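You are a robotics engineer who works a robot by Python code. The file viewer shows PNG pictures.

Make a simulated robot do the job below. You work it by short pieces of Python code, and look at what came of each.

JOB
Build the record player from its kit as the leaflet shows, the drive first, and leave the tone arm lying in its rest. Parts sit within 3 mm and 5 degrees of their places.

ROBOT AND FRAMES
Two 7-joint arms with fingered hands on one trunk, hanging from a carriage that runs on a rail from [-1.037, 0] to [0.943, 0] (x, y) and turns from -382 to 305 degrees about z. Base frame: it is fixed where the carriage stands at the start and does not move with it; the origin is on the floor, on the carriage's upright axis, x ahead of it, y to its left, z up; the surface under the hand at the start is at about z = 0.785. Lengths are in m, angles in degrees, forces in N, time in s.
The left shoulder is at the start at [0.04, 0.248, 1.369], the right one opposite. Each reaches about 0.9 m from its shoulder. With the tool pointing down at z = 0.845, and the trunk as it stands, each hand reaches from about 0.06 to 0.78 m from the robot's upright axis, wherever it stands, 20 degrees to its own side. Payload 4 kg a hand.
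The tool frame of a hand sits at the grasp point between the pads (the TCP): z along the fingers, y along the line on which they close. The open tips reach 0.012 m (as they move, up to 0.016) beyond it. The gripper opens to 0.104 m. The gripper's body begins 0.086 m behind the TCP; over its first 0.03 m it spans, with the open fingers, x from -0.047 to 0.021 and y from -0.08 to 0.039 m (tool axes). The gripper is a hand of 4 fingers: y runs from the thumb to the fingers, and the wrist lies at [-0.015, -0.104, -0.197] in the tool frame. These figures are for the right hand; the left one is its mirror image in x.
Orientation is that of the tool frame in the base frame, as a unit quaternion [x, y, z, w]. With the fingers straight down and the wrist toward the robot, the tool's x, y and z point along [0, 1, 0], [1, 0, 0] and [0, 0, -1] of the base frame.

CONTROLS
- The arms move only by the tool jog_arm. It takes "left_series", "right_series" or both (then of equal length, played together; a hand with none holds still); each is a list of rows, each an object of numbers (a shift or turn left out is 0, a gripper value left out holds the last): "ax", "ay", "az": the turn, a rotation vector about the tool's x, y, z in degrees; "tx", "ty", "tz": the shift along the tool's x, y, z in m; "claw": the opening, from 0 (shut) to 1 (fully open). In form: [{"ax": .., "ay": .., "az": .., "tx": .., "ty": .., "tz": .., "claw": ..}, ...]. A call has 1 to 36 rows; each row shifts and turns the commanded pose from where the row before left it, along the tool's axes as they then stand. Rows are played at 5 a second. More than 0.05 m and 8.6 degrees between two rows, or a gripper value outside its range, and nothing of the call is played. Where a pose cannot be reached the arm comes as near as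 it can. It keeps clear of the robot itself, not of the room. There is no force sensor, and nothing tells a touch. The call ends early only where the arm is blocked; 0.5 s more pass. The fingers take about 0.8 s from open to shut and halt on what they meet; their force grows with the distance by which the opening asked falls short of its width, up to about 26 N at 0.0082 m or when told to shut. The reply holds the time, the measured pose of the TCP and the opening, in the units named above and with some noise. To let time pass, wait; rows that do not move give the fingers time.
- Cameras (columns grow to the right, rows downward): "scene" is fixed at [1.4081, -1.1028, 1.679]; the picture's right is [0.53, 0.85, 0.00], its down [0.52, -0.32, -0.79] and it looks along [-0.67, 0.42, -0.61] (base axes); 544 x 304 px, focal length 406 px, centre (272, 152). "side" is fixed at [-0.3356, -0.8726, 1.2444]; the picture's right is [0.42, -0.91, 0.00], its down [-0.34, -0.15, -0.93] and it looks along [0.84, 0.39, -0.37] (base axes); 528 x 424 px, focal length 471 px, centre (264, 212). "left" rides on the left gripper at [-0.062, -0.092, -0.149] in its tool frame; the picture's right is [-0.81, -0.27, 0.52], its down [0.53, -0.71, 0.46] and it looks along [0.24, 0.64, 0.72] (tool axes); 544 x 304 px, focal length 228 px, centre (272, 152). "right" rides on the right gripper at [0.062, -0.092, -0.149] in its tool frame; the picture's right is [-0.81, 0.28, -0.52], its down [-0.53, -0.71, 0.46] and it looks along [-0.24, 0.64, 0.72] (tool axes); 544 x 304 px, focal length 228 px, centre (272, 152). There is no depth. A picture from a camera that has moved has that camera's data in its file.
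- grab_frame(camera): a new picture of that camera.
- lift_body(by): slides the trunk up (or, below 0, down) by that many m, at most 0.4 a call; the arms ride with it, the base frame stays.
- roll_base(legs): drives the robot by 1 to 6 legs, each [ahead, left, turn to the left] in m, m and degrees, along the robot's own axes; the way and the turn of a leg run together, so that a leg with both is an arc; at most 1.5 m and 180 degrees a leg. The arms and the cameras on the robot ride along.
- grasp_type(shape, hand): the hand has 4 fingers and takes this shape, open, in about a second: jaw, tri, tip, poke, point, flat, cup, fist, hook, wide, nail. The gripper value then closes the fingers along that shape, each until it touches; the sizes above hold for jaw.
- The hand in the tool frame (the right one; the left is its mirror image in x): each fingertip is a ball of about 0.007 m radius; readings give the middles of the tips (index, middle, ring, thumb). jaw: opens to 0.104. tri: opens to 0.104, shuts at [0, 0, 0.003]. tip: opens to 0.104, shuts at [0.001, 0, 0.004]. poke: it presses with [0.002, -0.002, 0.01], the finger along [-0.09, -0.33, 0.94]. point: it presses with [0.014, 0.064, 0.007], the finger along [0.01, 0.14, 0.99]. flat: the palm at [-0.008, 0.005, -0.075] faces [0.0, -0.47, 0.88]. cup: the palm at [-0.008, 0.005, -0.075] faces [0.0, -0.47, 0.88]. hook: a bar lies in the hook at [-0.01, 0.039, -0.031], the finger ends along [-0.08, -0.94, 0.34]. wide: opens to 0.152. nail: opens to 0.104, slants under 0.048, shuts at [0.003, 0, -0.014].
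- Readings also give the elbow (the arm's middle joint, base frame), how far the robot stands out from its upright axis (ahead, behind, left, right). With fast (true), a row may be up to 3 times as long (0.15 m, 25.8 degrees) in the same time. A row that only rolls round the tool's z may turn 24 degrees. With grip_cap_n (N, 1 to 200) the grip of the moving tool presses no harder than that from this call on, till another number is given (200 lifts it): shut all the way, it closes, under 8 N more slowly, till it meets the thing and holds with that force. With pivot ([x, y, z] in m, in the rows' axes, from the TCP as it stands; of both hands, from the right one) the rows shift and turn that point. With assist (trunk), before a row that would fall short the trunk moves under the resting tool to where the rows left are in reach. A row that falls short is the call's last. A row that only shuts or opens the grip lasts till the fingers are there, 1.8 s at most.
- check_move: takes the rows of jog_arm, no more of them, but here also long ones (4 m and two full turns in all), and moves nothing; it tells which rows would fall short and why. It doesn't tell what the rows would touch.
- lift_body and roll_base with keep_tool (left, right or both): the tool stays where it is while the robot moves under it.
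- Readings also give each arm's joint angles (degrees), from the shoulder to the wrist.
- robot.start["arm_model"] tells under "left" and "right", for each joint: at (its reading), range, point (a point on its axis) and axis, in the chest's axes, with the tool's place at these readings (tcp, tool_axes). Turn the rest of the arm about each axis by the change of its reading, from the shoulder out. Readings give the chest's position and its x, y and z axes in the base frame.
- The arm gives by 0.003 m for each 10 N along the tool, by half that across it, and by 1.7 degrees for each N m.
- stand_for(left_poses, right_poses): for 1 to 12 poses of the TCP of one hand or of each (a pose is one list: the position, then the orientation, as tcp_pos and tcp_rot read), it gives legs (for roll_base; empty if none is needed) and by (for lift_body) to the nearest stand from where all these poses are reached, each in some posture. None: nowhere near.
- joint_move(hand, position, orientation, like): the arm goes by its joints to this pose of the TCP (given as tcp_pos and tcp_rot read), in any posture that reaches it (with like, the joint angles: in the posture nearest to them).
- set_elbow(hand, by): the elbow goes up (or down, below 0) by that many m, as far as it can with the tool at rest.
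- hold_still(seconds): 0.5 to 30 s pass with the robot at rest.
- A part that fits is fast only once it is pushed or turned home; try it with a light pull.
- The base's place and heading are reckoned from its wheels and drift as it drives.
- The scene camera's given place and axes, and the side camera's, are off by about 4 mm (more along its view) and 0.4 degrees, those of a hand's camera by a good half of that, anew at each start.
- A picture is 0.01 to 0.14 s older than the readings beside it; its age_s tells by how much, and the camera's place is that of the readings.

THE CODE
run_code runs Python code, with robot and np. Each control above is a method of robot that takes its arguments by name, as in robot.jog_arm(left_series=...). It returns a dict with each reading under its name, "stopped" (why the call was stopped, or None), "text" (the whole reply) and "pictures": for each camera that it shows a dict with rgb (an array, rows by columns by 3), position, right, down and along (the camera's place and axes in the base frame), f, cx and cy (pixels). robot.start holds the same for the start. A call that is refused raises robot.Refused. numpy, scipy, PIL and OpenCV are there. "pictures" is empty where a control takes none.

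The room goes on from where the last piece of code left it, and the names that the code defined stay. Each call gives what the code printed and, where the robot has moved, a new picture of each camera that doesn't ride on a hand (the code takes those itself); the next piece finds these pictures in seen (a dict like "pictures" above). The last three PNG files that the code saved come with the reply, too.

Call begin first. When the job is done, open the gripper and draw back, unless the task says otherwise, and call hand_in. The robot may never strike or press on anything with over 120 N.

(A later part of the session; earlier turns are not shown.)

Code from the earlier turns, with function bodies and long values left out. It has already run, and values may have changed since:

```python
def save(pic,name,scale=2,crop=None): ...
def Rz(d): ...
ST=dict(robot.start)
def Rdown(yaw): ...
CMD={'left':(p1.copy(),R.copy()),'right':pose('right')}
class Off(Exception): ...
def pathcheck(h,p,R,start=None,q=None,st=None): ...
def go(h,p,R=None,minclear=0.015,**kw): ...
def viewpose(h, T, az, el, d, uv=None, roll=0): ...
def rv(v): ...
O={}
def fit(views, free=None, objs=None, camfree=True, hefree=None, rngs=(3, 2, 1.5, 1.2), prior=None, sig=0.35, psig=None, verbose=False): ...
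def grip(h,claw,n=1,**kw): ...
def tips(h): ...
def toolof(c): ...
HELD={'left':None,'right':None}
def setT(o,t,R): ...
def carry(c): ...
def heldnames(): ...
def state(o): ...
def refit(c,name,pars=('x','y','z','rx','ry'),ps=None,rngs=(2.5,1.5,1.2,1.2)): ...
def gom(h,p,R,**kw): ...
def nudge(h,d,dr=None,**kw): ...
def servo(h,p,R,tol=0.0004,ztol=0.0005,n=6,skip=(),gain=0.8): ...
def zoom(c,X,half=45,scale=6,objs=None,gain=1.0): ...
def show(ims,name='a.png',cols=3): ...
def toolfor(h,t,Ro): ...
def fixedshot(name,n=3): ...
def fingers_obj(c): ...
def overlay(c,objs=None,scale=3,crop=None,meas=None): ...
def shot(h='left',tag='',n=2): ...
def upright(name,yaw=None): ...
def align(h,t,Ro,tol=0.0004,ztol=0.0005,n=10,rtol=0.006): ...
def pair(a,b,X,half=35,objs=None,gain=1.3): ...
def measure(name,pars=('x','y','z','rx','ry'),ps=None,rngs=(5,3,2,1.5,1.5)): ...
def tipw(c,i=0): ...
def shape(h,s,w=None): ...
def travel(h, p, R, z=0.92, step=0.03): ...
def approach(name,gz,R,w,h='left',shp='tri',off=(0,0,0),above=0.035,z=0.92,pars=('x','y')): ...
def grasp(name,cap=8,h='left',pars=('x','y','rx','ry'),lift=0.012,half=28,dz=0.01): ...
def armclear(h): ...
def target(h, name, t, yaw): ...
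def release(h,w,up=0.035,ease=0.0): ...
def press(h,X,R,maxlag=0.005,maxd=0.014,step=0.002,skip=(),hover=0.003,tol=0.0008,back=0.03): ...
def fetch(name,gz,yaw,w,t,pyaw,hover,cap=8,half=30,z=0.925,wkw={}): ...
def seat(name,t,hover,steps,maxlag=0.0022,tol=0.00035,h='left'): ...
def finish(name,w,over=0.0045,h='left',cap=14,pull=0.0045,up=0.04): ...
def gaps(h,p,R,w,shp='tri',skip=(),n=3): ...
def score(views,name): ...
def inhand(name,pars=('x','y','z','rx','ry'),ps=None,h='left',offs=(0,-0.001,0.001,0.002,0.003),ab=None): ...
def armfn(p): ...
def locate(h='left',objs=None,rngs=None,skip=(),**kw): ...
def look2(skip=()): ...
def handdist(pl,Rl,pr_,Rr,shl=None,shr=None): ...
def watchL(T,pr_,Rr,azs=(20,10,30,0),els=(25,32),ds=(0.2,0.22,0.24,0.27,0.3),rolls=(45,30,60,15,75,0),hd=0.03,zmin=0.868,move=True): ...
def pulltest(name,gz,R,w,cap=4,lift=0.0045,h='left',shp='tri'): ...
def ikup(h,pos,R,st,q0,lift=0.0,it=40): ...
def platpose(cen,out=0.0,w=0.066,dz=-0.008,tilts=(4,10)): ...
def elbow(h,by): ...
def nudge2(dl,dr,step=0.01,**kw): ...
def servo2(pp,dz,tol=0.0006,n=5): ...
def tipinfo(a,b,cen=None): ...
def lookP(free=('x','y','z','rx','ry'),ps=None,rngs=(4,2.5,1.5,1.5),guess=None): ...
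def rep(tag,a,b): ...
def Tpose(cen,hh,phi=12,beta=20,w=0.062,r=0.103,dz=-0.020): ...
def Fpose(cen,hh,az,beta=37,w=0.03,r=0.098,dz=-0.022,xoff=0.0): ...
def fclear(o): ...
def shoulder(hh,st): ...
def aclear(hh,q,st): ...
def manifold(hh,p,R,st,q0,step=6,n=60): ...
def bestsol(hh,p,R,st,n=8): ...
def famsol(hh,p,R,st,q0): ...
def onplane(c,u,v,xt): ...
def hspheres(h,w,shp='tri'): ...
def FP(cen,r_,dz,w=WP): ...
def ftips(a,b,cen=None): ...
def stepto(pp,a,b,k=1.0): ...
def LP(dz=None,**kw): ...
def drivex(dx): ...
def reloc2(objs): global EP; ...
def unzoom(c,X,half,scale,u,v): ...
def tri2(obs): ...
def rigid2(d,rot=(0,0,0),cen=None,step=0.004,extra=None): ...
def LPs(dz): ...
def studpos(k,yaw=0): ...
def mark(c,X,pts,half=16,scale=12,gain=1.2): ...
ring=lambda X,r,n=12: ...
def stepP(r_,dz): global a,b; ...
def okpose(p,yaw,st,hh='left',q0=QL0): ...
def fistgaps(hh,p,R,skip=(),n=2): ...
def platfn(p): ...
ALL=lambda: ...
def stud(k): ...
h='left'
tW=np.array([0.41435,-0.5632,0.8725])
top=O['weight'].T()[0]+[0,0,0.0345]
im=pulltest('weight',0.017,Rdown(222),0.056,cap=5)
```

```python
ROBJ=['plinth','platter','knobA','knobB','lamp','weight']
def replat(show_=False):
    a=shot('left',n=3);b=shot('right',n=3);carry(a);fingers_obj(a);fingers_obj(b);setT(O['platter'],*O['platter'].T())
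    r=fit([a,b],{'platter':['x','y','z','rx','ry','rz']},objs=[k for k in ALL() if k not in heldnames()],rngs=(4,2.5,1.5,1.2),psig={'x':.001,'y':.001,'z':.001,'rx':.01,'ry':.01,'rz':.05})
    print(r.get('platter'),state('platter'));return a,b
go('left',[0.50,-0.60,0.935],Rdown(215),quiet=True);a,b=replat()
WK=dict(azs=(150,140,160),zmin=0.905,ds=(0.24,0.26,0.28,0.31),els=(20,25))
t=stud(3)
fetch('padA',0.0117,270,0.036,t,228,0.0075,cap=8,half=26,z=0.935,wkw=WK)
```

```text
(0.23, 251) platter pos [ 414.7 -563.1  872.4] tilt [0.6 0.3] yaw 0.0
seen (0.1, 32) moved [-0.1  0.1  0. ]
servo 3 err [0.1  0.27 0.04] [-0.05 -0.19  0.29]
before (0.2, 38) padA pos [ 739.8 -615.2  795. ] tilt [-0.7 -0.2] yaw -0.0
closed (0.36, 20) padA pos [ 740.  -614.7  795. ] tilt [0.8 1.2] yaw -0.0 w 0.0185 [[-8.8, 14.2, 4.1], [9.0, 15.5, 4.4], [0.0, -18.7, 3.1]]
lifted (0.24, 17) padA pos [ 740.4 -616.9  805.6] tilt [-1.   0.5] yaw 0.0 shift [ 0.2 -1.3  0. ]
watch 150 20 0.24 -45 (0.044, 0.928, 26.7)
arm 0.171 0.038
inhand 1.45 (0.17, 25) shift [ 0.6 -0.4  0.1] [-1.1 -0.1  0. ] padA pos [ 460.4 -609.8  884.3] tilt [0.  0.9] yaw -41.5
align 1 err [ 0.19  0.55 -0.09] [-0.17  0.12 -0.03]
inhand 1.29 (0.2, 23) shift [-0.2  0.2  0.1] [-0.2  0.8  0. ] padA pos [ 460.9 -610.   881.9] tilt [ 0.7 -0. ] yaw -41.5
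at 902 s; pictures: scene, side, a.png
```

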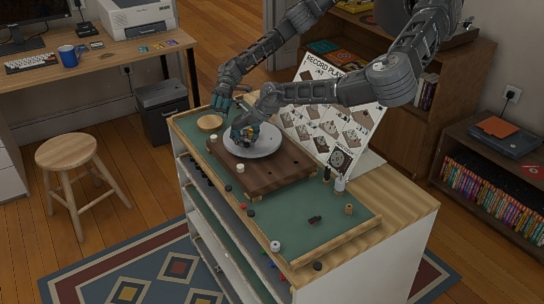

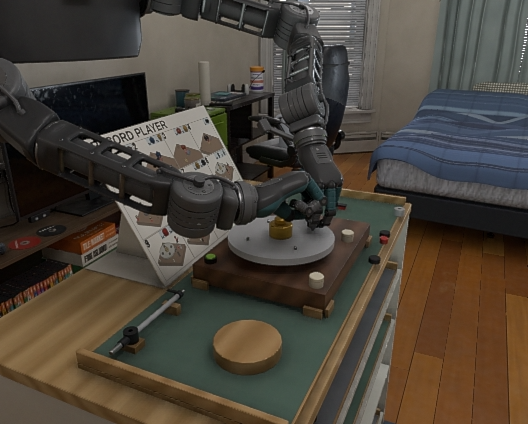

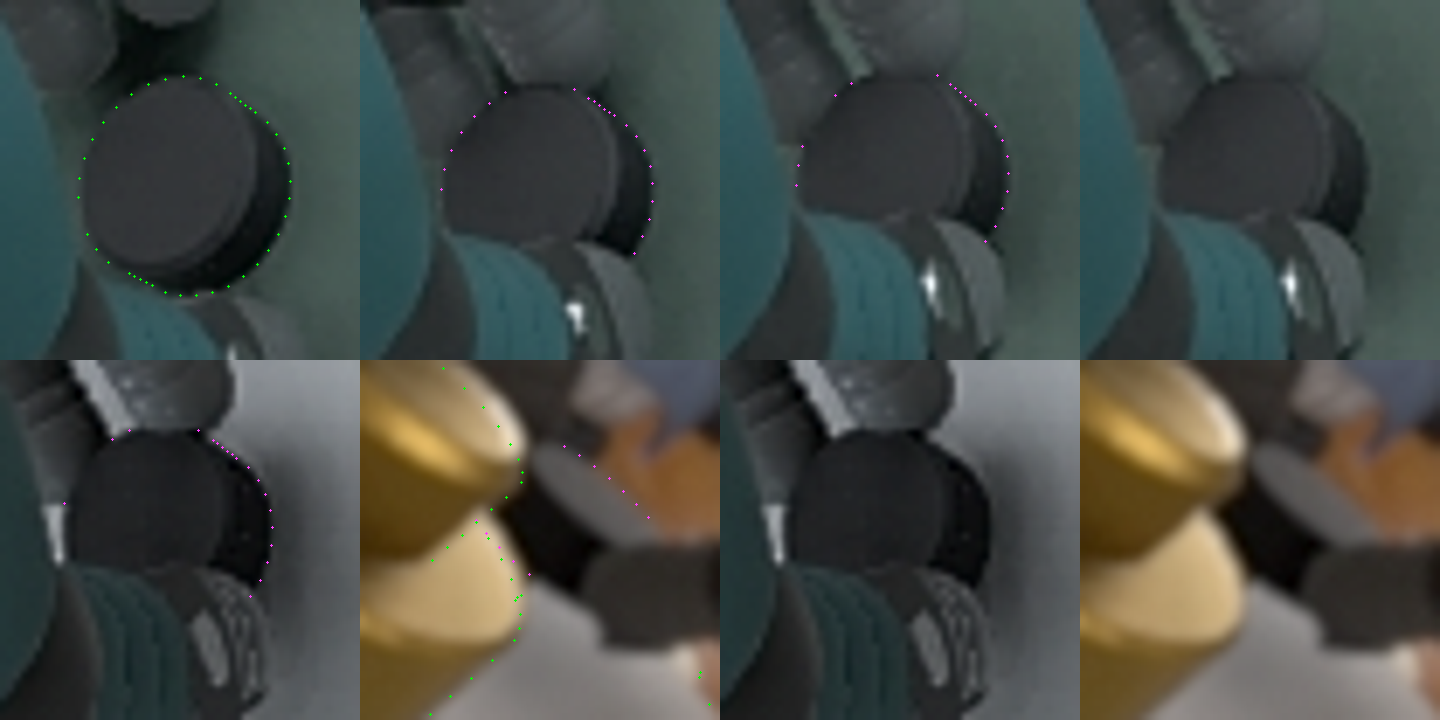

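```python
a,b=replat();t=stud(3);print(t)
lag,im=seat('padA',t,0.0072,[0.002,0.002,0.002,0.0015]);show(im,cols=2)
a,b=replat()
```

```text
(0.23, 113) platter pos [ 414.6 -563.1  872.4] tilt [0.7 0.2] yaw 0.1
[ 0.4613 -0.6096  0.872 ]
align 2 err [ 0.27  0.23 -0.27] [ 0.26  0.04 -0.07]
  cmd 2.0 lag 0.1 [ 462.5 -609.4  877.6]  slip [-0.1 -0.  -0.1] (0.15, 17)
  cmd 4.0 lag -0.1 [ 461.2 -609.6  875.4]  slip [-0.2 -0.  -0. ] (0.26, 13)
  cmd 6.0 lag 0.2 [ 461.2 -609.8  873.7]  slip [-0.   0.2 -0.3] (0.21, 12)
  cmd 7.5 lag 0.8 [ 461.6 -609.7  872.8]  slip [ 0. -0. -0.] (0.25, 11)
(0.3, 107) platter pos [ 414.6 -563.4  872.3] tilt [ 1.2 -0.8] yaw 0.3
at 906 s; pictures: scene, side, a.png
```

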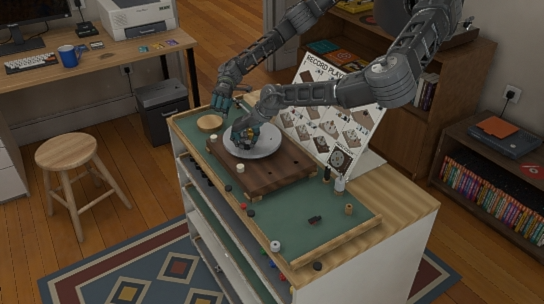

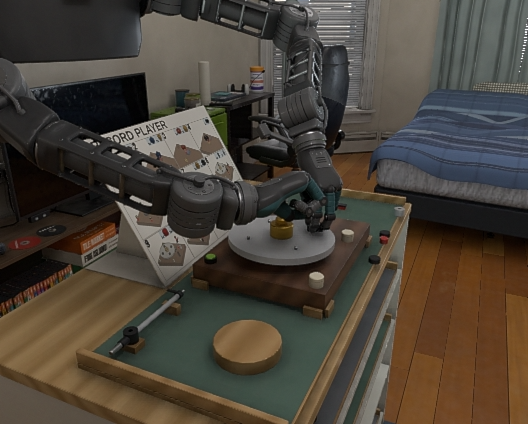

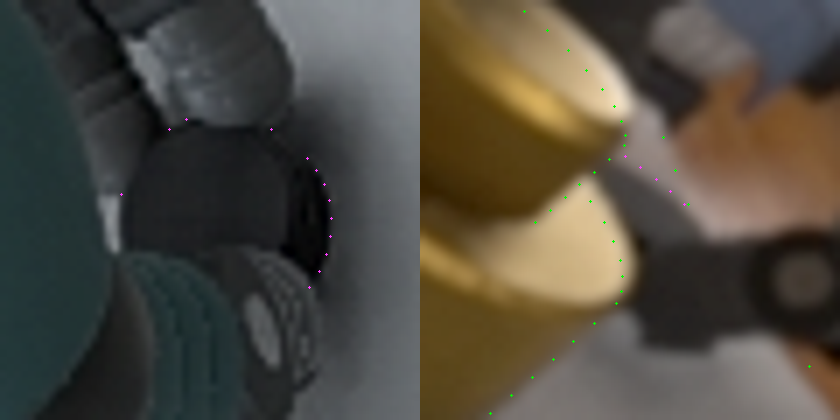

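```python
def padrep(name,k):
    a,b=replat();carry(a);T=O[name].T();r=refit([a,b],name,('x','y','z'),{'x':0.001,'y':0.001,'z':0.002});p,R=O['platter'].T();d=R.T@(O[name].T()[0]-stud(k));setT(O[name],*T) if HELD['left'] else None
    print('   pad-stud',np.round(d*1000,1),r,'tips above platter',[round(float((R.T@(tipw(a,i)-p))[2]*1000),1) for i in(0,1,3)],'hand-cmd z %.1f'%((toolof(a)[0][2]-CMD['left'][0][2])*1000),'w',ST['left_width']);return a,b
a,b=padrep('padA',3)
grip('left',0,grip_cap_n=14)
for i in range(3):
    nudge('left',[0,0,-0.0018],check=False);a,b=padrep('padA',3)
s=fixedshot('side');save(s,'b.png',6,crop=(200,170,380,290));show(pair(a,b,stud(3)+[0,0,0.005],35),cols=2)
```

```text
(0.25, 107) platter pos [ 414.8 -563.6  872.4] tilt [ 1.3 -0.9] yaw 0.1
   pad-stud [-0.2  0.2  1.4] (0.27, 13) tips above platter [9.6, 10.0, 12.3] hand-cmd z 2.4 w 0.0172
(0.37, 103) platter pos [ 414.8 -563.   872.2] tilt [ 1.7 -0.7] yaw -0.2
   pad-stud [-0.1 -0.5  2.3] (0.18, 12) tips above platter [11.3, 12.5, 14.6] hand-cmd z 5.5 w 0.0146
(0.27, 101) platter pos [ 415.  -563.2  872.3] tilt [ 1.9 -0.9] yaw -0.5
   pad-stud [-0.   0.2  2.5] (0.12, 13) tips above platter [11.5, 12.8, 14.8] hand-cmd z 7.3 w 0.0145
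(0.29, 103) platter pos [ 414.9 -563.4  872.5] tilt [ 2.4 -1.3] yaw -1.2
   pad-stud [0.3 0.4 2.5] (0.18, 12) tips above platter [11.3, 12.8, 14.7] hand-cmd z 8.5 w 0.0145
at 908 s; pictures: scene, side, b.png, a.png
```

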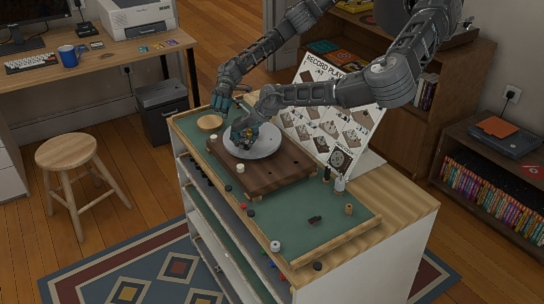

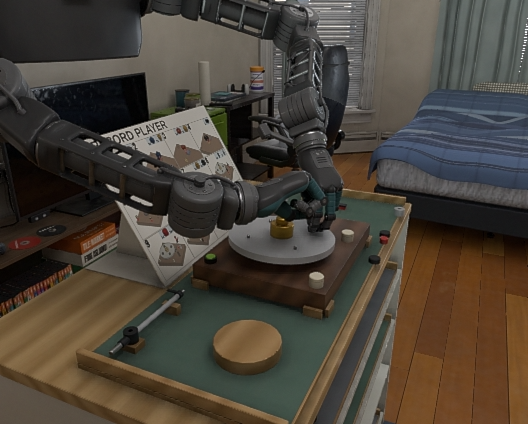

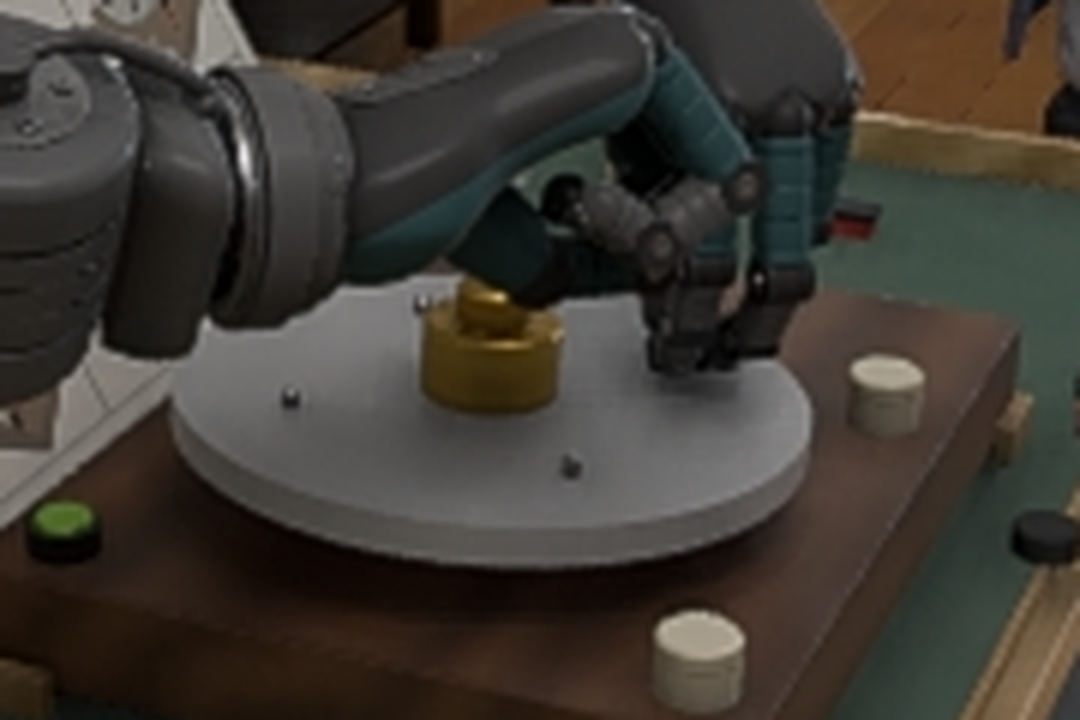

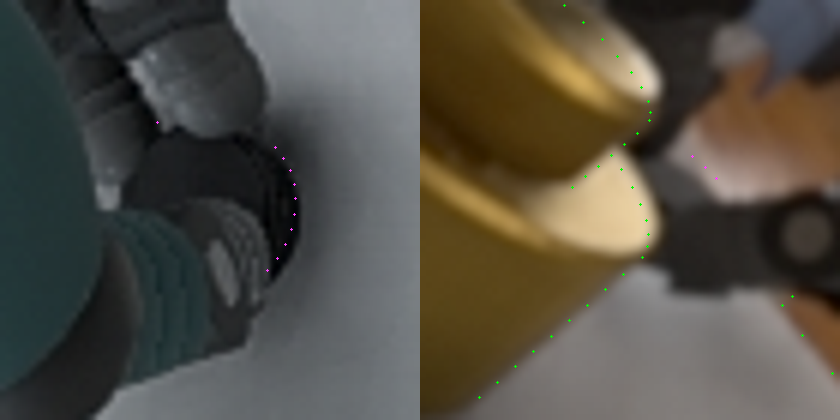

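```python
nudge('left',[0,0,0.007],step=0.002,check=False);a,b=padrep('padA',3)
release('left',0.036,up=0.045)
setT(O['platter'],np.array([0.4147,-0.5632,0.8725]),Rz(-0.5));O['padA'].use=False
a,b=replat();setT(O['padA'],stud(3),np.eye(3));a,b=measure('padA',('x','y','z'));print(np.round((O['padA'].T()[0]-stud(3))*1000,1))
s=fixedshot('side');save(s,'b.png',6,crop=(200,170,380,290));show(pair(a,b,stud(3)+[0,0,0.005],25)+pair(a,b,stud(3)+[0,0,0.005],25,[]),cols=2)
```

```text
(0.39, 82) platter pos [ 414.4 -562.8  872. ] tilt [ 1.4 -0.3] yaw -1.3
   pad-stud [2.7 3.  5.8] (0.32, 17) tips above platter [11.6, 12.6, 15.6] hand-cmd z 2.6 w 0.0138
(0.21, 127) platter pos [ 414.8 -563.4  872.3] tilt [ 1.3 -0.6] yaw -1.1
measure (0.29, 50) padA pos [ 460.4 -611.1  870.7] tilt [0. 0.] yaw 0.0
[-0.  -0.1 -0. ]
at 912 s; pictures: scene, side, b.png, a.png
```

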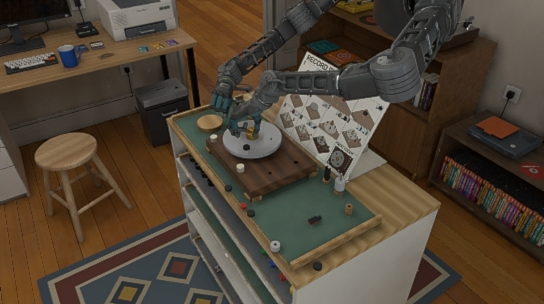

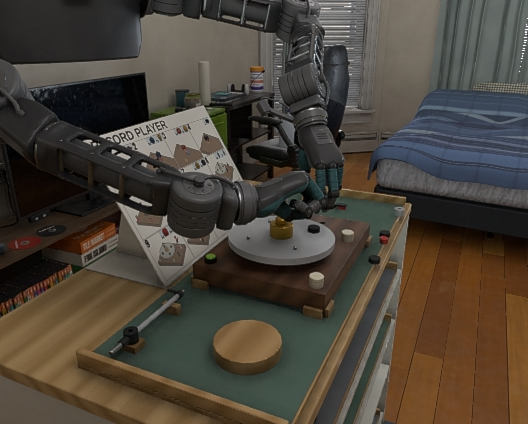

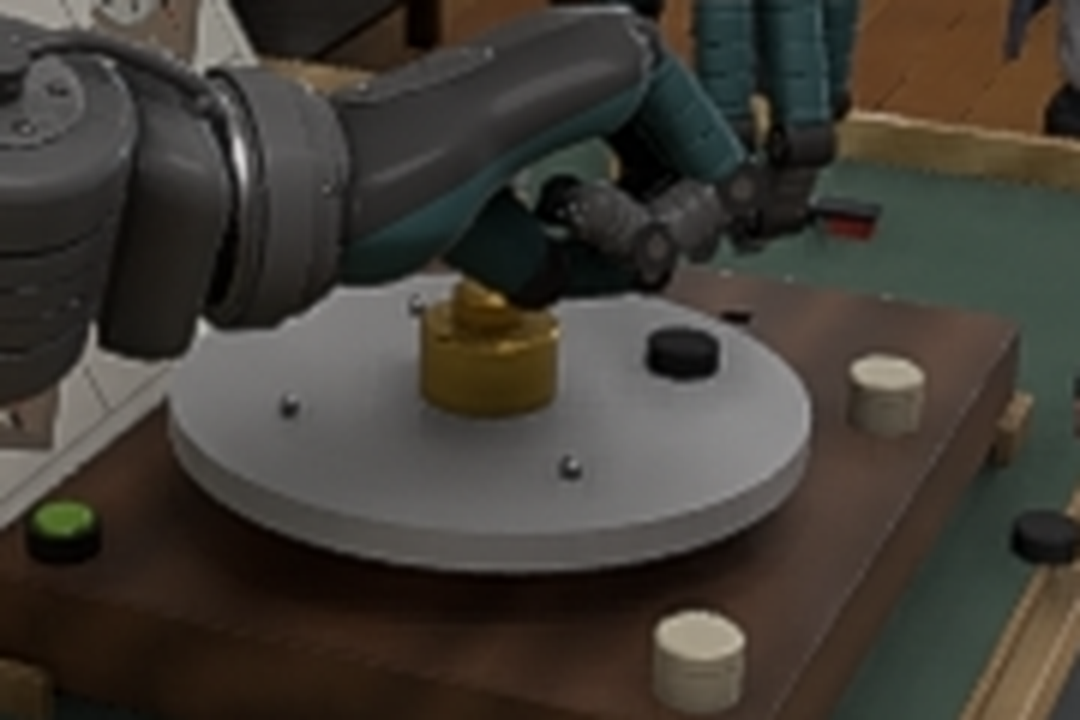

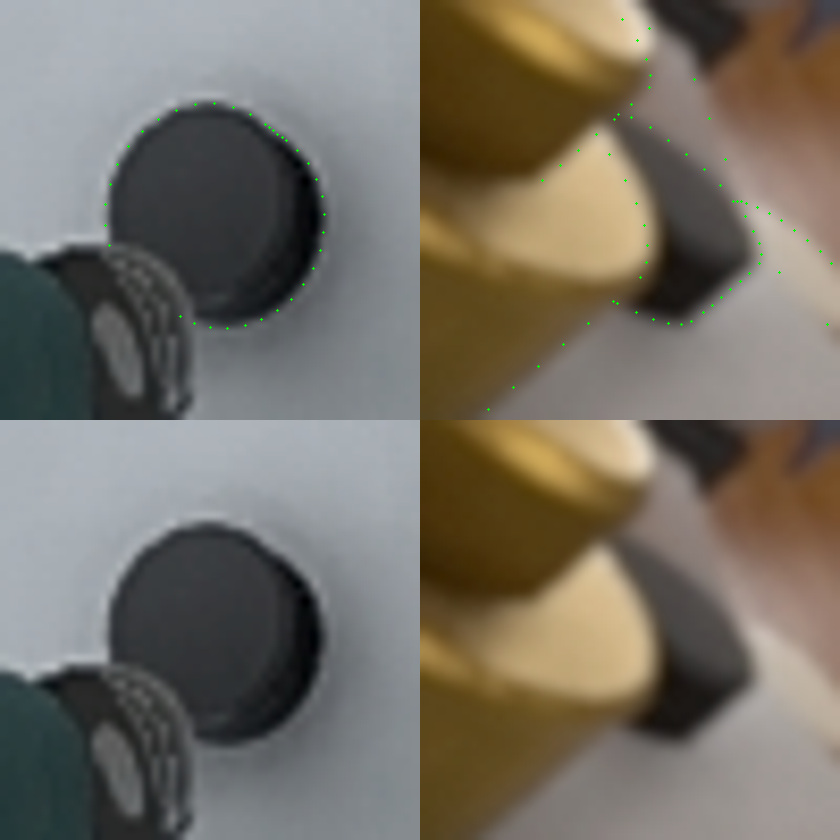

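```python
def onplatter(name,k): setT(O[name],stud(k),O['platter'].T()[1])
PADS={'padA':3}
def replat(show_=False):
    for rep_ in range(1):
        a=shot('left',n=3);b=shot('right',n=3);carry(a);fingers_obj(a);fingers_obj(b);setT(O['platter'],*O['platter'].T())
        r=fit([a,b],{'platter':['x','y','z','rx','ry','rz']},objs=[k for k in ALL() if k not in heldnames() and k not in PADS and k not in('weight','sub')],rngs=(4,2.5,1.5,1.2),psig={'x':.001,'y':.001,'z':.001,'rx':.02,'ry':.02,'rz':.05})
    for n_,k in PADS.items():
        if n_ not in heldnames(): onplatter(n_,k)
    setT(O['weight'],*O['platter'].T())
    print(r.get('platter'),state('platter'));return a,b
ROBJ=['plinth','platter','knobA','knobB','lamp'];O['weight'].use=False;O['sub'].use=False
def padgap(name,k):
    a,b=replat();best=None;R=O['platter'].T()[1]
    for dz in(0,0.002,0.004,0.006):
        setT(O[name],stud(k)+R[:,2]*dz,R);r=refit([a,b],name,('x','y','z'),{'x':0.0005,'y':0.0005,'z':0.002});s_=score([a,b],name)
        if best is None or s_>best[0]+0.02: best=(s_,O[name].T(),r)
    setT(O[name],*best[1]);d=R.T@(O[name].T()[0]-stud(k));print('   pad-stud',np.round(d*1000,1),best[2],'hand z %.1f'%(toolof(a)[0][2]*1000),'w',ST['left_width']);return a,b,d
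def padpull(name,k,yaw):
    R=Rdown(yaw);g=stud(k)+[0,0,0.0115];shape('left','tri',0.034);travel('left',g+[0,0,0.014],R,z=g[2]+0.04);nudge('left',[0,0,-0.0135],step=0.005);servo('left',g,R,tol=0.0007,ztol=0.0006,n=3)
    grip('left',0,grip_cap_n=3);a0,b0,d0=padgap(name,k)
    nudge('left',[0,0,0.0055],step=0.0015,check=False);a,b,d=padgap(name,k);fast=d[2]<0.0013
    if not fast: nudge('left',[0,0,-0.0055],step=0.0015,check=False)
    print('fast' if fast else 'LOOSE');im=pair(a0,b0,stud(k)+[0,0,0.005],25)+pair(a,b,stud(k)+[0,0,0.005],25)
    release('left',0.034,up=0.045);padgap(name,k);return im
im=padpull('padA',3,228);show(im,cols=2)
```

```text
servo 3 err [-0.18 -0.04 -0.04] [-0.19 -0.26 -0.26]
(0.23, 110) platter pos [ 415.1 -564.1  872.5] tilt [ 1.4 -1.2] yaw -1.3
   pad-stud [-0.2  0.1  0.2] (0.14, 22) hand z 882.4 w 0.0152
(0.2, 110) platter pos [ 414.9 -563.2  872.4] tilt [ 1.  -0.1] yaw -1.5
   pad-stud [ 0.4 -0.1  2.7] (0.11, 21) hand z 886.3 w 0.0161
LOOSE
(0.2, 128) platter pos [ 415.1 -563.9  872.3] tilt [ 1.3 -0.8] yaw -1.2
   pad-stud [-0.2  0.2  0.1] (0.28, 50) hand z 925.2 w 0.035
at 925 s; pictures: scene, side, a.png
```

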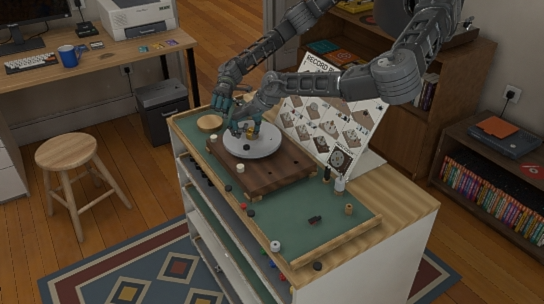

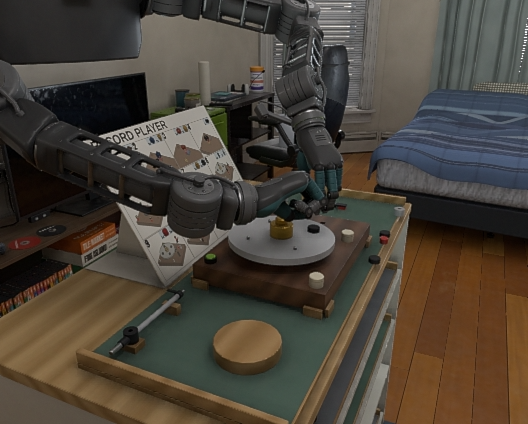

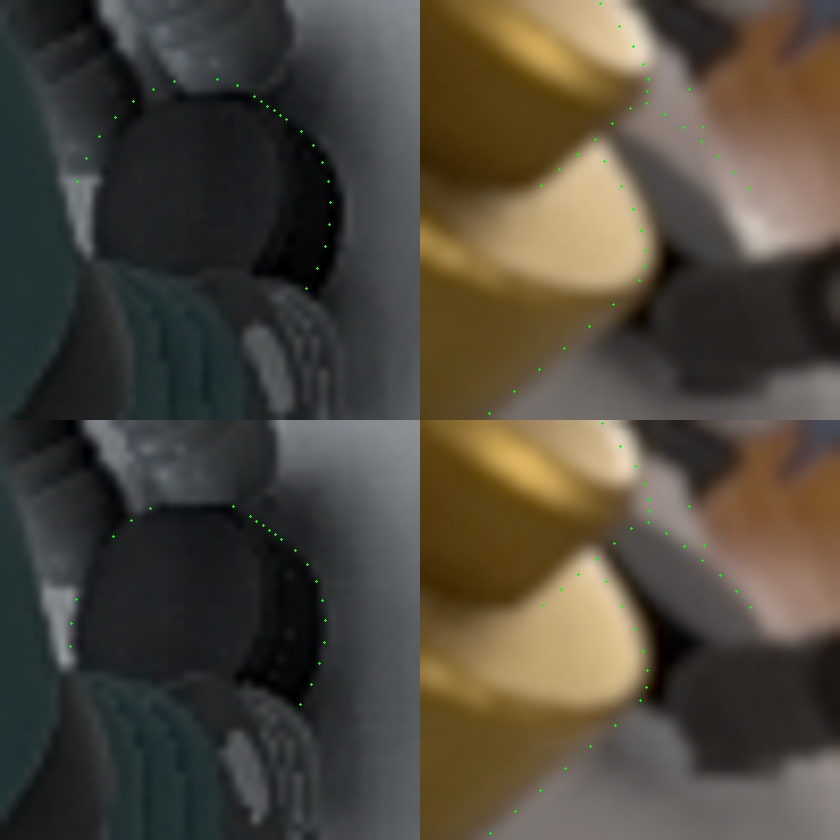

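```python
shape('left','poke');grip('left',0,grip_cap_n=200)
print(gaps('left',stud(3)+[0,0,0.019],Rdown(228),0.0,'tip',skip=('platter','padA'),n=2))
c=press('left',stud(3)+[0,0,0.009],Rdown(228),maxlag=0.007,maxd=0.014,step=0.0025,skip=('platter',),back=0.04)
padgap('padA',3)
im=padpull('padA',3,228);show(im,cols=2)
```

```text
[('sub', 34.0), ('weight', 35.2)]
servo 0 err [ 0.02 -0.61 -0.09] [-0.26 -0.24 -0.25]
press cmd:tip-above-top 2:0.8 5:0.2 8:-0.7 10:-1.6 12:-2.0 lag 7.4
(0.42, 113) platter pos [ 413.8 -563.8  871.6] tilt [ 0.6 -0.4] yaw -1.3
   pad-stud [ 0.2 -1.6 -0.5] (0.2, 58) hand z 932.6 w 0.0
servo 2 err [-0.11 -0.32  0.6 ] [-0.03  0.07 -0.12]
(0.31, 90) platter pos [ 414.1 -563.3  871.8] tilt [ 1.  -0.3] yaw -0.8
   pad-stud [ 0.2 -1.8 -0.2] (0.25, 18) hand z 882.2 w 0.0225
(0.42, 90) platter pos [ 414.2 -562.8  872. ] tilt [ 0.7 -0.1] yaw 0.2
   pad-stud [0.1 0.7 5. ] (0.38, 14) hand z 887.4 w 0.0156
LOOSE
(0.43, 113) platter pos [ 413.7 -563.4  871.5] tilt [ 0.7 -0. ] yaw -0.4
   pad-stud [ 0.3 -2.2 -0.7] (0.23, 50) hand z 927.7 w 0.0344
at 946 s; pictures: scene, side, a.png
```

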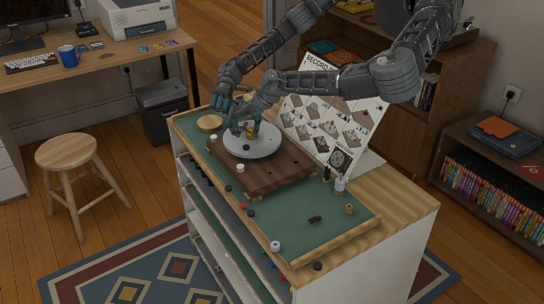

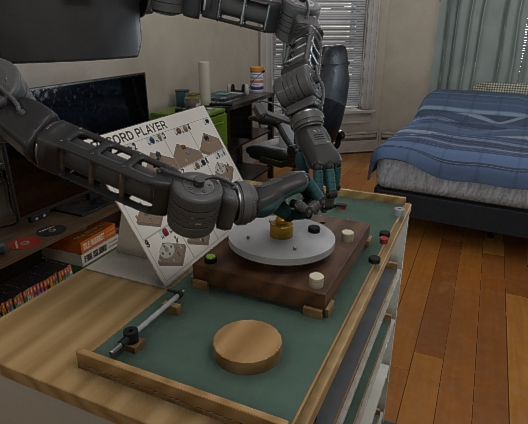

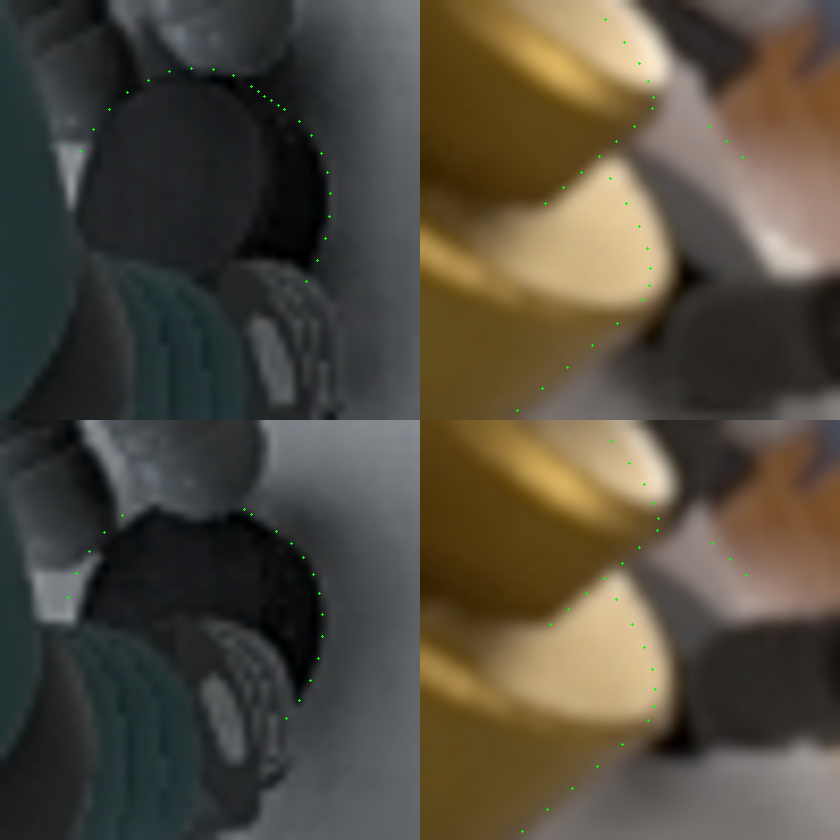

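```python
go('left',[0.52,-0.60,0.95],Rdown(215),quiet=True)
def replat2(inits=None):
    a=shot('left',n=3);b=shot('right',n=3);carry(a);fingers_obj(a);fingers_obj(b);T0=O['platter'].T();y0=np.degrees(np.arctan2(T0[1][1,0],T0[1][0,0]));res=[]
    ob=[k for k in ALL() if k not in heldnames() and k not in PADS and k not in('weight','sub')]
    for tl_ in inits or[(0,0),(2,-2),(-2,2),(2,2),(-2,-2)]:
        for dyaw in(0,-3,3):
            setT(O['platter'],np.array([0.4145,-0.5632,0.8725]),rv(np.radians([-tl_[1],tl_[0],0]))@Rz(y0+dyaw));a['d']=np.zeros(6);b['d']=np.zeros(6)
            r=fit([a,b],{'platter':['x','y','z','rx','ry','rz']},objs=ob,rngs=(5,3,2,1.3),psig={'x':.001,'y':.001,'z':.001,'rx':.03,'ry':.03,'rz':.05})
            res.append((score([a,b],'platter'),r.get('platter'),state('platter'),O['platter'].T(),a['d'].copy(),b['d'].copy()))
    res.sort(key=lambda x:-x[0])
    for x in res[:3]+res[-1:]: print('%.2f'%x[0],x[1],x[2])
    setT(O['platter'],*res[0][3]);a['d'],b['d']=res[0][4:6]
    for n_,k in PADS.items():
        if n_ not in heldnames(): onplatter(n_,k)
    setT(O['weight'],*O['platter'].T());return a,b
a,b=replat2()
show([overlay(a,None,2.2,(200,0,544,304)),overlay(b,None,2.2,(0,0,344,304))],'a.png',2)
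s=fixedshot('side');save(s,'b.png',6,crop=(200,170,380,290))
```

```text
1.44 (0.19, 201) platter pos [ 415.  -564.1  872.4] tilt [ 1.3 -1.1] yaw -2.2
1.44 (0.19, 201) platter pos [ 415.  -564.1  872.4] tilt [ 1.3 -1.1] yaw -2.2
1.44 (0.19, 201) platter pos [ 415.  -564.1  872.4] tilt [ 1.3 -1.1] yaw -2.2
1.21 (0.31, 179) platter pos [ 415.1 -564.1  872.4] tilt [ 1.3 -1.1] yaw 1.9
at 947 s; pictures: scene, side, a.png, b.png
```

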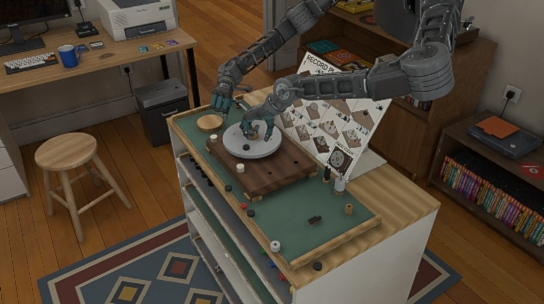

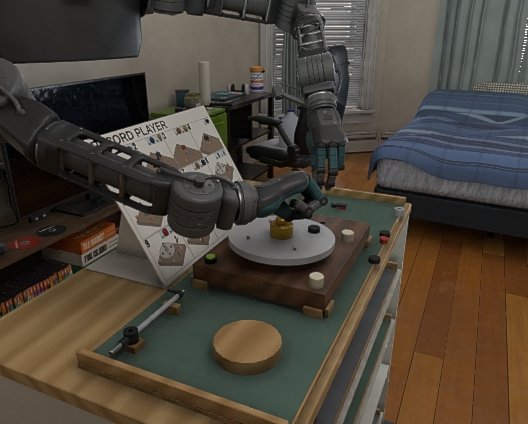

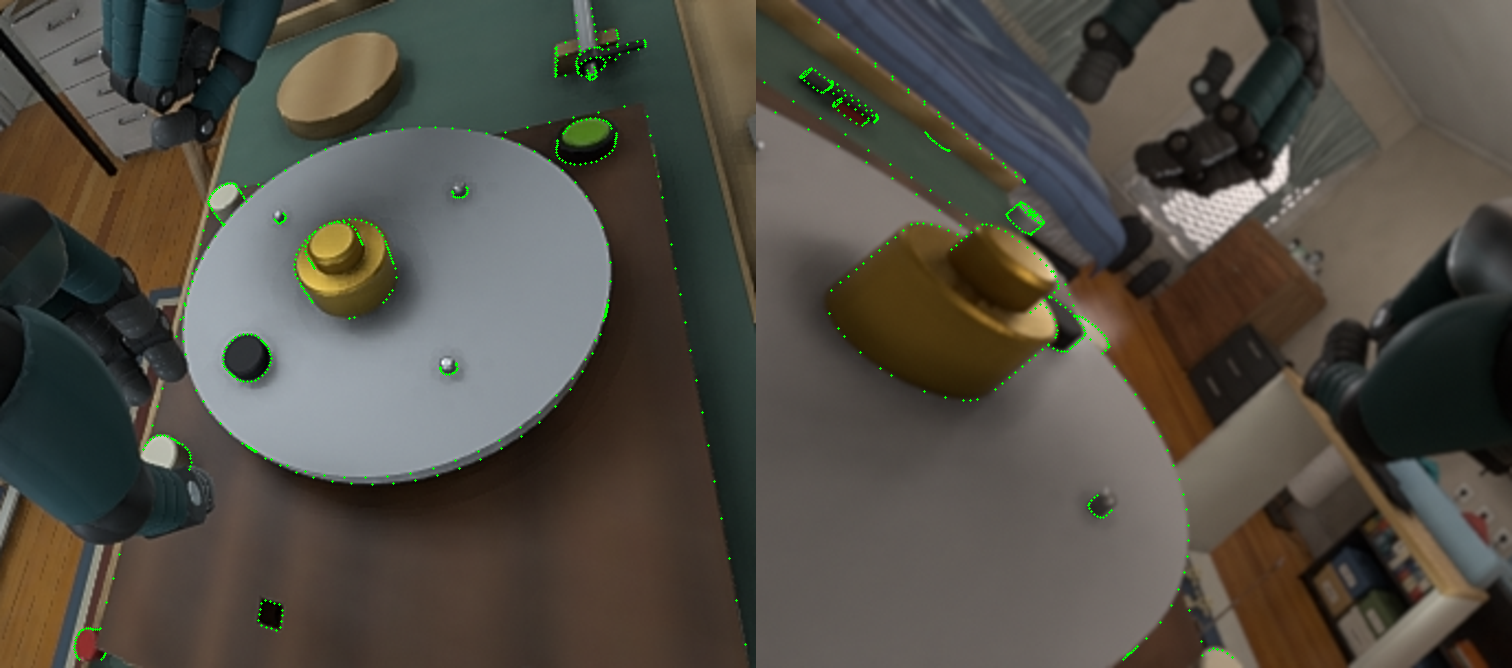

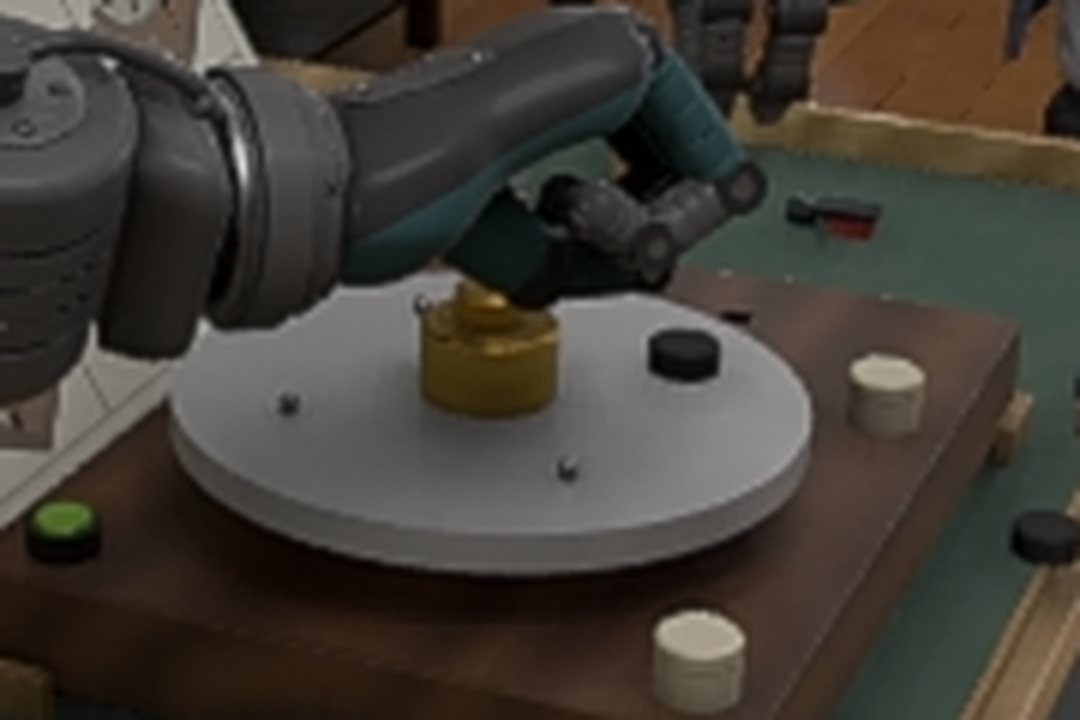

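```python
def watch2(T,pl,Rl,azs,els=(20,),ds=(0.24,),rolls=(-45,-30,-60,-15,-75,0),hd=0.03,mg=0.03,mc=0.035):
    for d in ds:
      for az in azs:
        for el in els:
          for roll in rolls:
            p,R=viewpose('right',T,az,el,d,uv=(130,140),roll=roll)
            if fistgaps('right',p,R)[0][1]<mg*1000 or min(handdist(pl+[0,0,k],Rl,p,R) for k in(0,0.03,0.06))<hd or handdist(*CMD['left'],p,R)<hd: continue
            k=pathcheck('right',p,R)
            if k and k[0]>mc and k[2]>12:
                print('watch',az,el,d,roll,k[:3]);gom('right',p,R,quiet=True);return
    raise Off('no watch pose')
R=Rdown(228);g=stud(3)+[0,0,0.0106]
watch2(stud(3),g,R,azs=(175,170,165,160),els=(22,30),ds=(0.25,0.28))
shape('left','tri',0.034);travel('left',g+[0,0,0.014],R,z=g[2]+0.04);nudge('left',[0,0,-0.013],step=0.005);servo('left',g,R,tol=0.0006,ztol=0.0005,n=4)
grip('left',0,n=4,grip_cap_n=5);a0,b0=replat();print(ST['left_width'],toolof(a0)[0][2],tips('left'))
nudge('left',[0,0,0.003],step=0.0015,check=False);a1,b1=replat();print(ST['left_width'],toolof(a1)[0][2])
nudge('left',[0,0,0.003],step=0.0015,check=False);a2,b2=replat();print(ST['left_width'],toolof(a2)[0][2])
X=stud(3)+[0,0,0.005]
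show([zoom(v,X,28,7.5,[],1.6) for v in(a0,a1,a2,b0,b1,b2)],cols=3)
```

```text
watch 160 22 0.28 -75 (0.05, 0.933, 24.3)
servo 4 err [ 0.02  0.28 -0.37] [-0.13  0.21 -0.29]
(0.28, 130) platter pos [ 415.4 -564.5  872.3] tilt [ 1.6 -1.4] yaw -2.1
0.0171 0.8813149156117852 [[-0.0095  0.0154  0.0046]
 [ 0.0097  0.0145  0.0044]
 [ 0.0245 -0.0074 -0.0583]
 [-0.0001 -0.0186  0.0031]]
(0.29, 129) platter pos [ 415.3 -563.7  872.5] tilt [ 1.5 -0.7] yaw -1.4
0.0172 0.882452805666089
(0.25, 129) platter pos [ 414.4 -562.7  872.4] tilt [0.1 0.5] yaw -1.0
0.017 0.8856992014215002
at 959 s; pictures: scene, side, a.png
```

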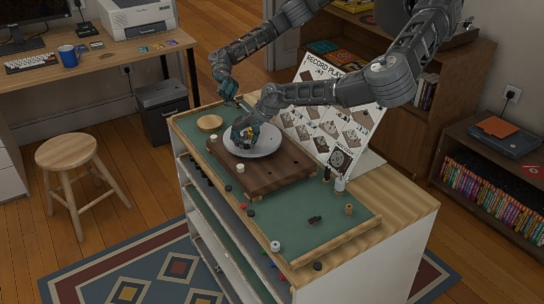

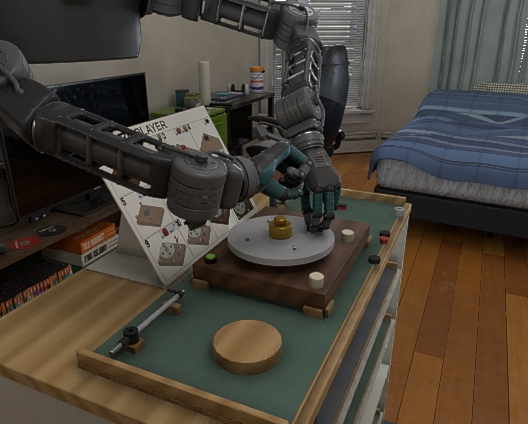

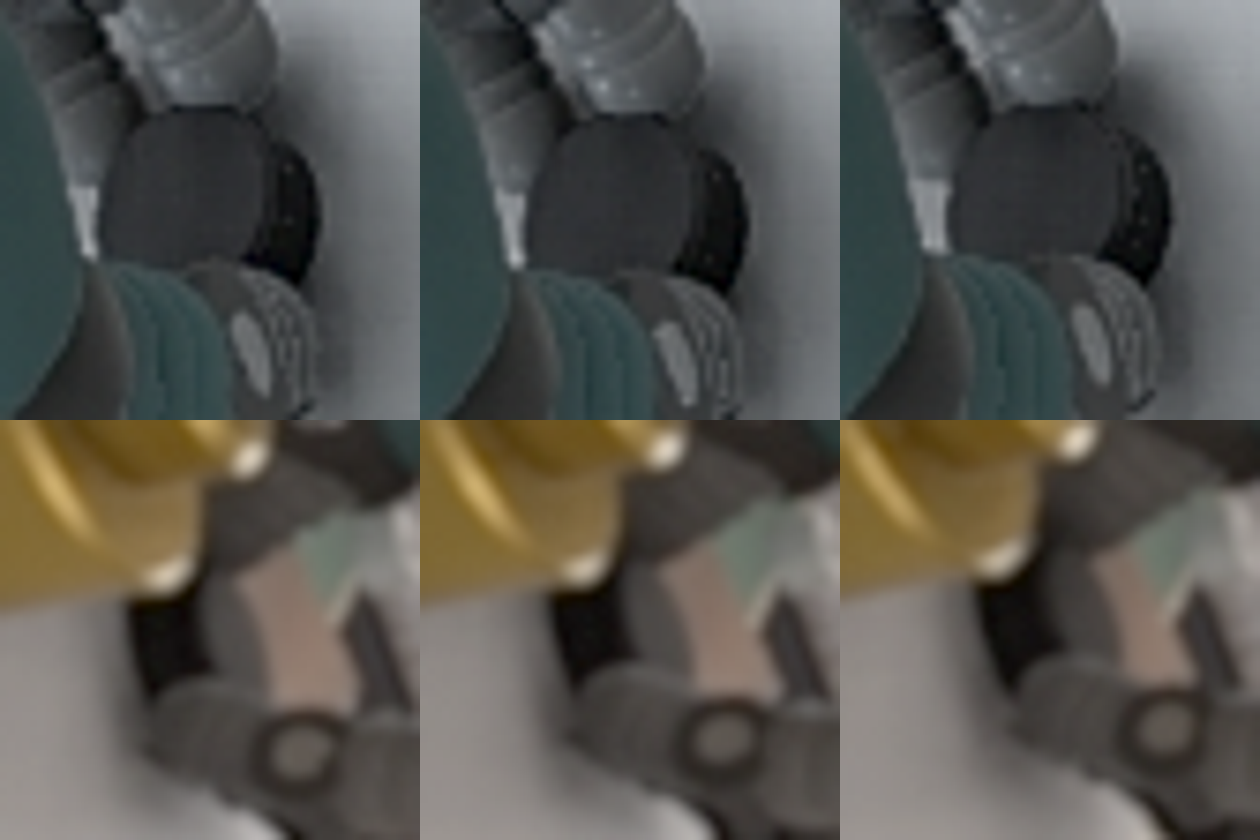

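```python
a,b,d=padgap('padA',3)
nudge('left',[0,0,0.002],step=0.0015,check=False);a3,b3,d=padgap('padA',3)
show([zoom(v,X,28,7.5,o_,1.6) for v in(a3,b3) for o_ in(['padA'],[])],cols=2)
```

```text
(0.24, 129) platter pos [ 414.3 -562.7  872.4] tilt [0.1 0.6] yaw -0.9
   pad-stud [0. 0. 0.] (0.18, 21) hand z 885.7 w 0.017
(0.28, 130) platter pos [ 415.3 -563.7  872.3] tilt [ 1.6 -0.6] yaw -0.4
   pad-stud [ 0.2 -0.  -0.1] (0.13, 25) hand z 888.7 w 0.0163
at 961 s; pictures: scene, side, a.png
```

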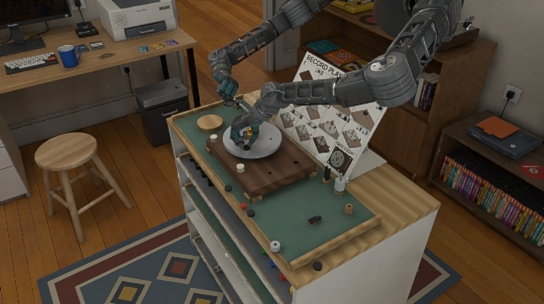

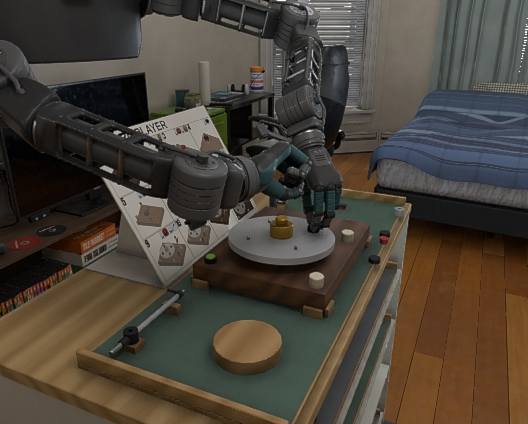

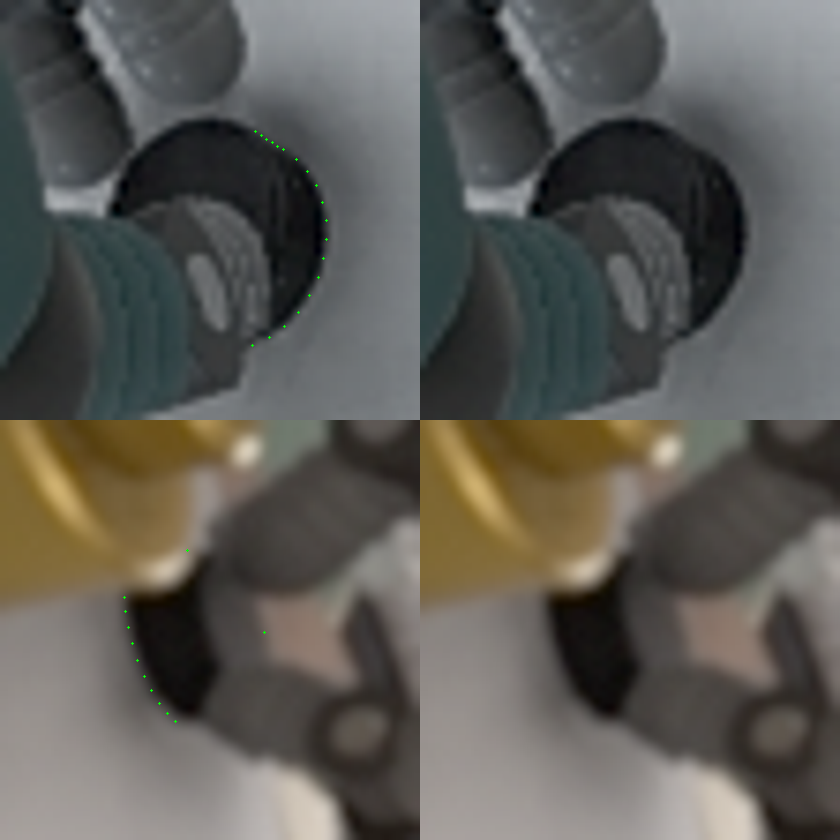

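```python
release('left',0.036,up=0.05)
def fetchpad(name,k,yaw,pyaw,azs=(150,160,140),els=(22,30),ds=(0.25,0.28,0.31)):
    approach(name,0.0111,Rdown(yaw),0.035,z=0.935)
    im=grasp(name,cap=6,dz=0.0045,half=26)
    go(h,[*CMD[h][0][:2],0.935],step=0.015,quiet=True)
    t=stud(k);p,R=target(h,name,t+[0,0,0.045],pyaw);watch2(t+[0,0,0.007],p-[0,0,0.04],R,azs,els,ds)
    travel(h,p,R,z=0.935);print('arm',armclear('left'),armclear('right'))
    a,b=replat();t=stud(k);Rp=O['platter'].T()[1];Ro=rv(np.cross([0,0,1],Rp[:,2]))@upright(name)
    p,R=toolfor(h,t+[0,0,0.012],Ro);gom(h,p,R,step=0.012,quiet=True)
    a,b=inhand(name);align(h,t+Rp[:,2]*0.0095,rv(np.cross([0,0,1],Rp[:,2]))@upright(name),tol=0.001,ztol=0.001,n=4);a,b=inhand(name)
    show(im+[zoom(x,t+[0,0,0.01],26,180/26,o_,1.5) for o_ in(None,[]) for x in(a,b)],cols=4)
go('left',[0.52,-0.60,0.94],Rdown(235),quiet=True);a,b=replat2([(0,0),(2,-2)])
fetchpad('padB',1,282,210)
```

```text
1.35 (0.28, 218) platter pos [ 415.1 -563.9  872.2] tilt [ 1.6 -0.8] yaw 0.1
1.35 (0.28, 218) platter pos [ 415.1 -563.9  872.2] tilt [ 1.6 -0.8] yaw 0.1
1.25 (0.35, 209) platter pos [ 415.  -563.9  872.1] tilt [ 1.6 -0.6] yaw 0.6
1.06 (0.4, 188) platter pos [ 415.1 -563.9  872.1] tilt [ 1.8 -0.7] yaw -2.2
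seen (0.17, 34) moved [-0.1 -0.   0. ]
servo 5 err [ 0.81  0.05 -0.94] [ 0.03 -0.08 -0.34]
before (0.22, 37) padB pos [ 662.7 -714.3  795. ] tilt [0.7 0.4] yaw -0.0
closed (0.52, 5) padB pos [ 663.6 -714.5  795. ] tilt [ 0.3 -0.2] yaw 0.0 w 0.0168 [[-7.5, 11.7, 3.7], [7.7, 12.5, 4.3], [-1.3, -22.3, 3.4]]
lifted (0.12, 14) padB pos [ 663.5 -708.9  802.9] tilt [-0.3  0.6] yaw -0.0 shift [-0.8  4.2 -0.1]
watch 150 22 0.25 -45 (0.091, 0.937, 36.8)
arm 0.171 0.135
(0.29, 163) platter pos [ 415.2 -563.9  872.2] tilt [ 1.5 -0.8] yaw 0.1
inhand 1.29 (0.16, 24) shift [0.6 1.2 0.6] [ 0.4  0.7 -0. ] padB pos [ 368.4 -516.6  885.3] tilt [ 2.1 -1.3] yaw -71.5
align 1 err [-0.17 -0.02  0.19] [-0.18  0.02 -0.05]
inhand 1.37 (0.13, 25) shift [0.  0.  0.4] [ 0.9  0.2 -0. ] padB pos [ 369.  -517.5  883.7] tilt [ 1.6 -1.8] yaw -71.4
at 985 s; pictures: scene, side, a.png
```

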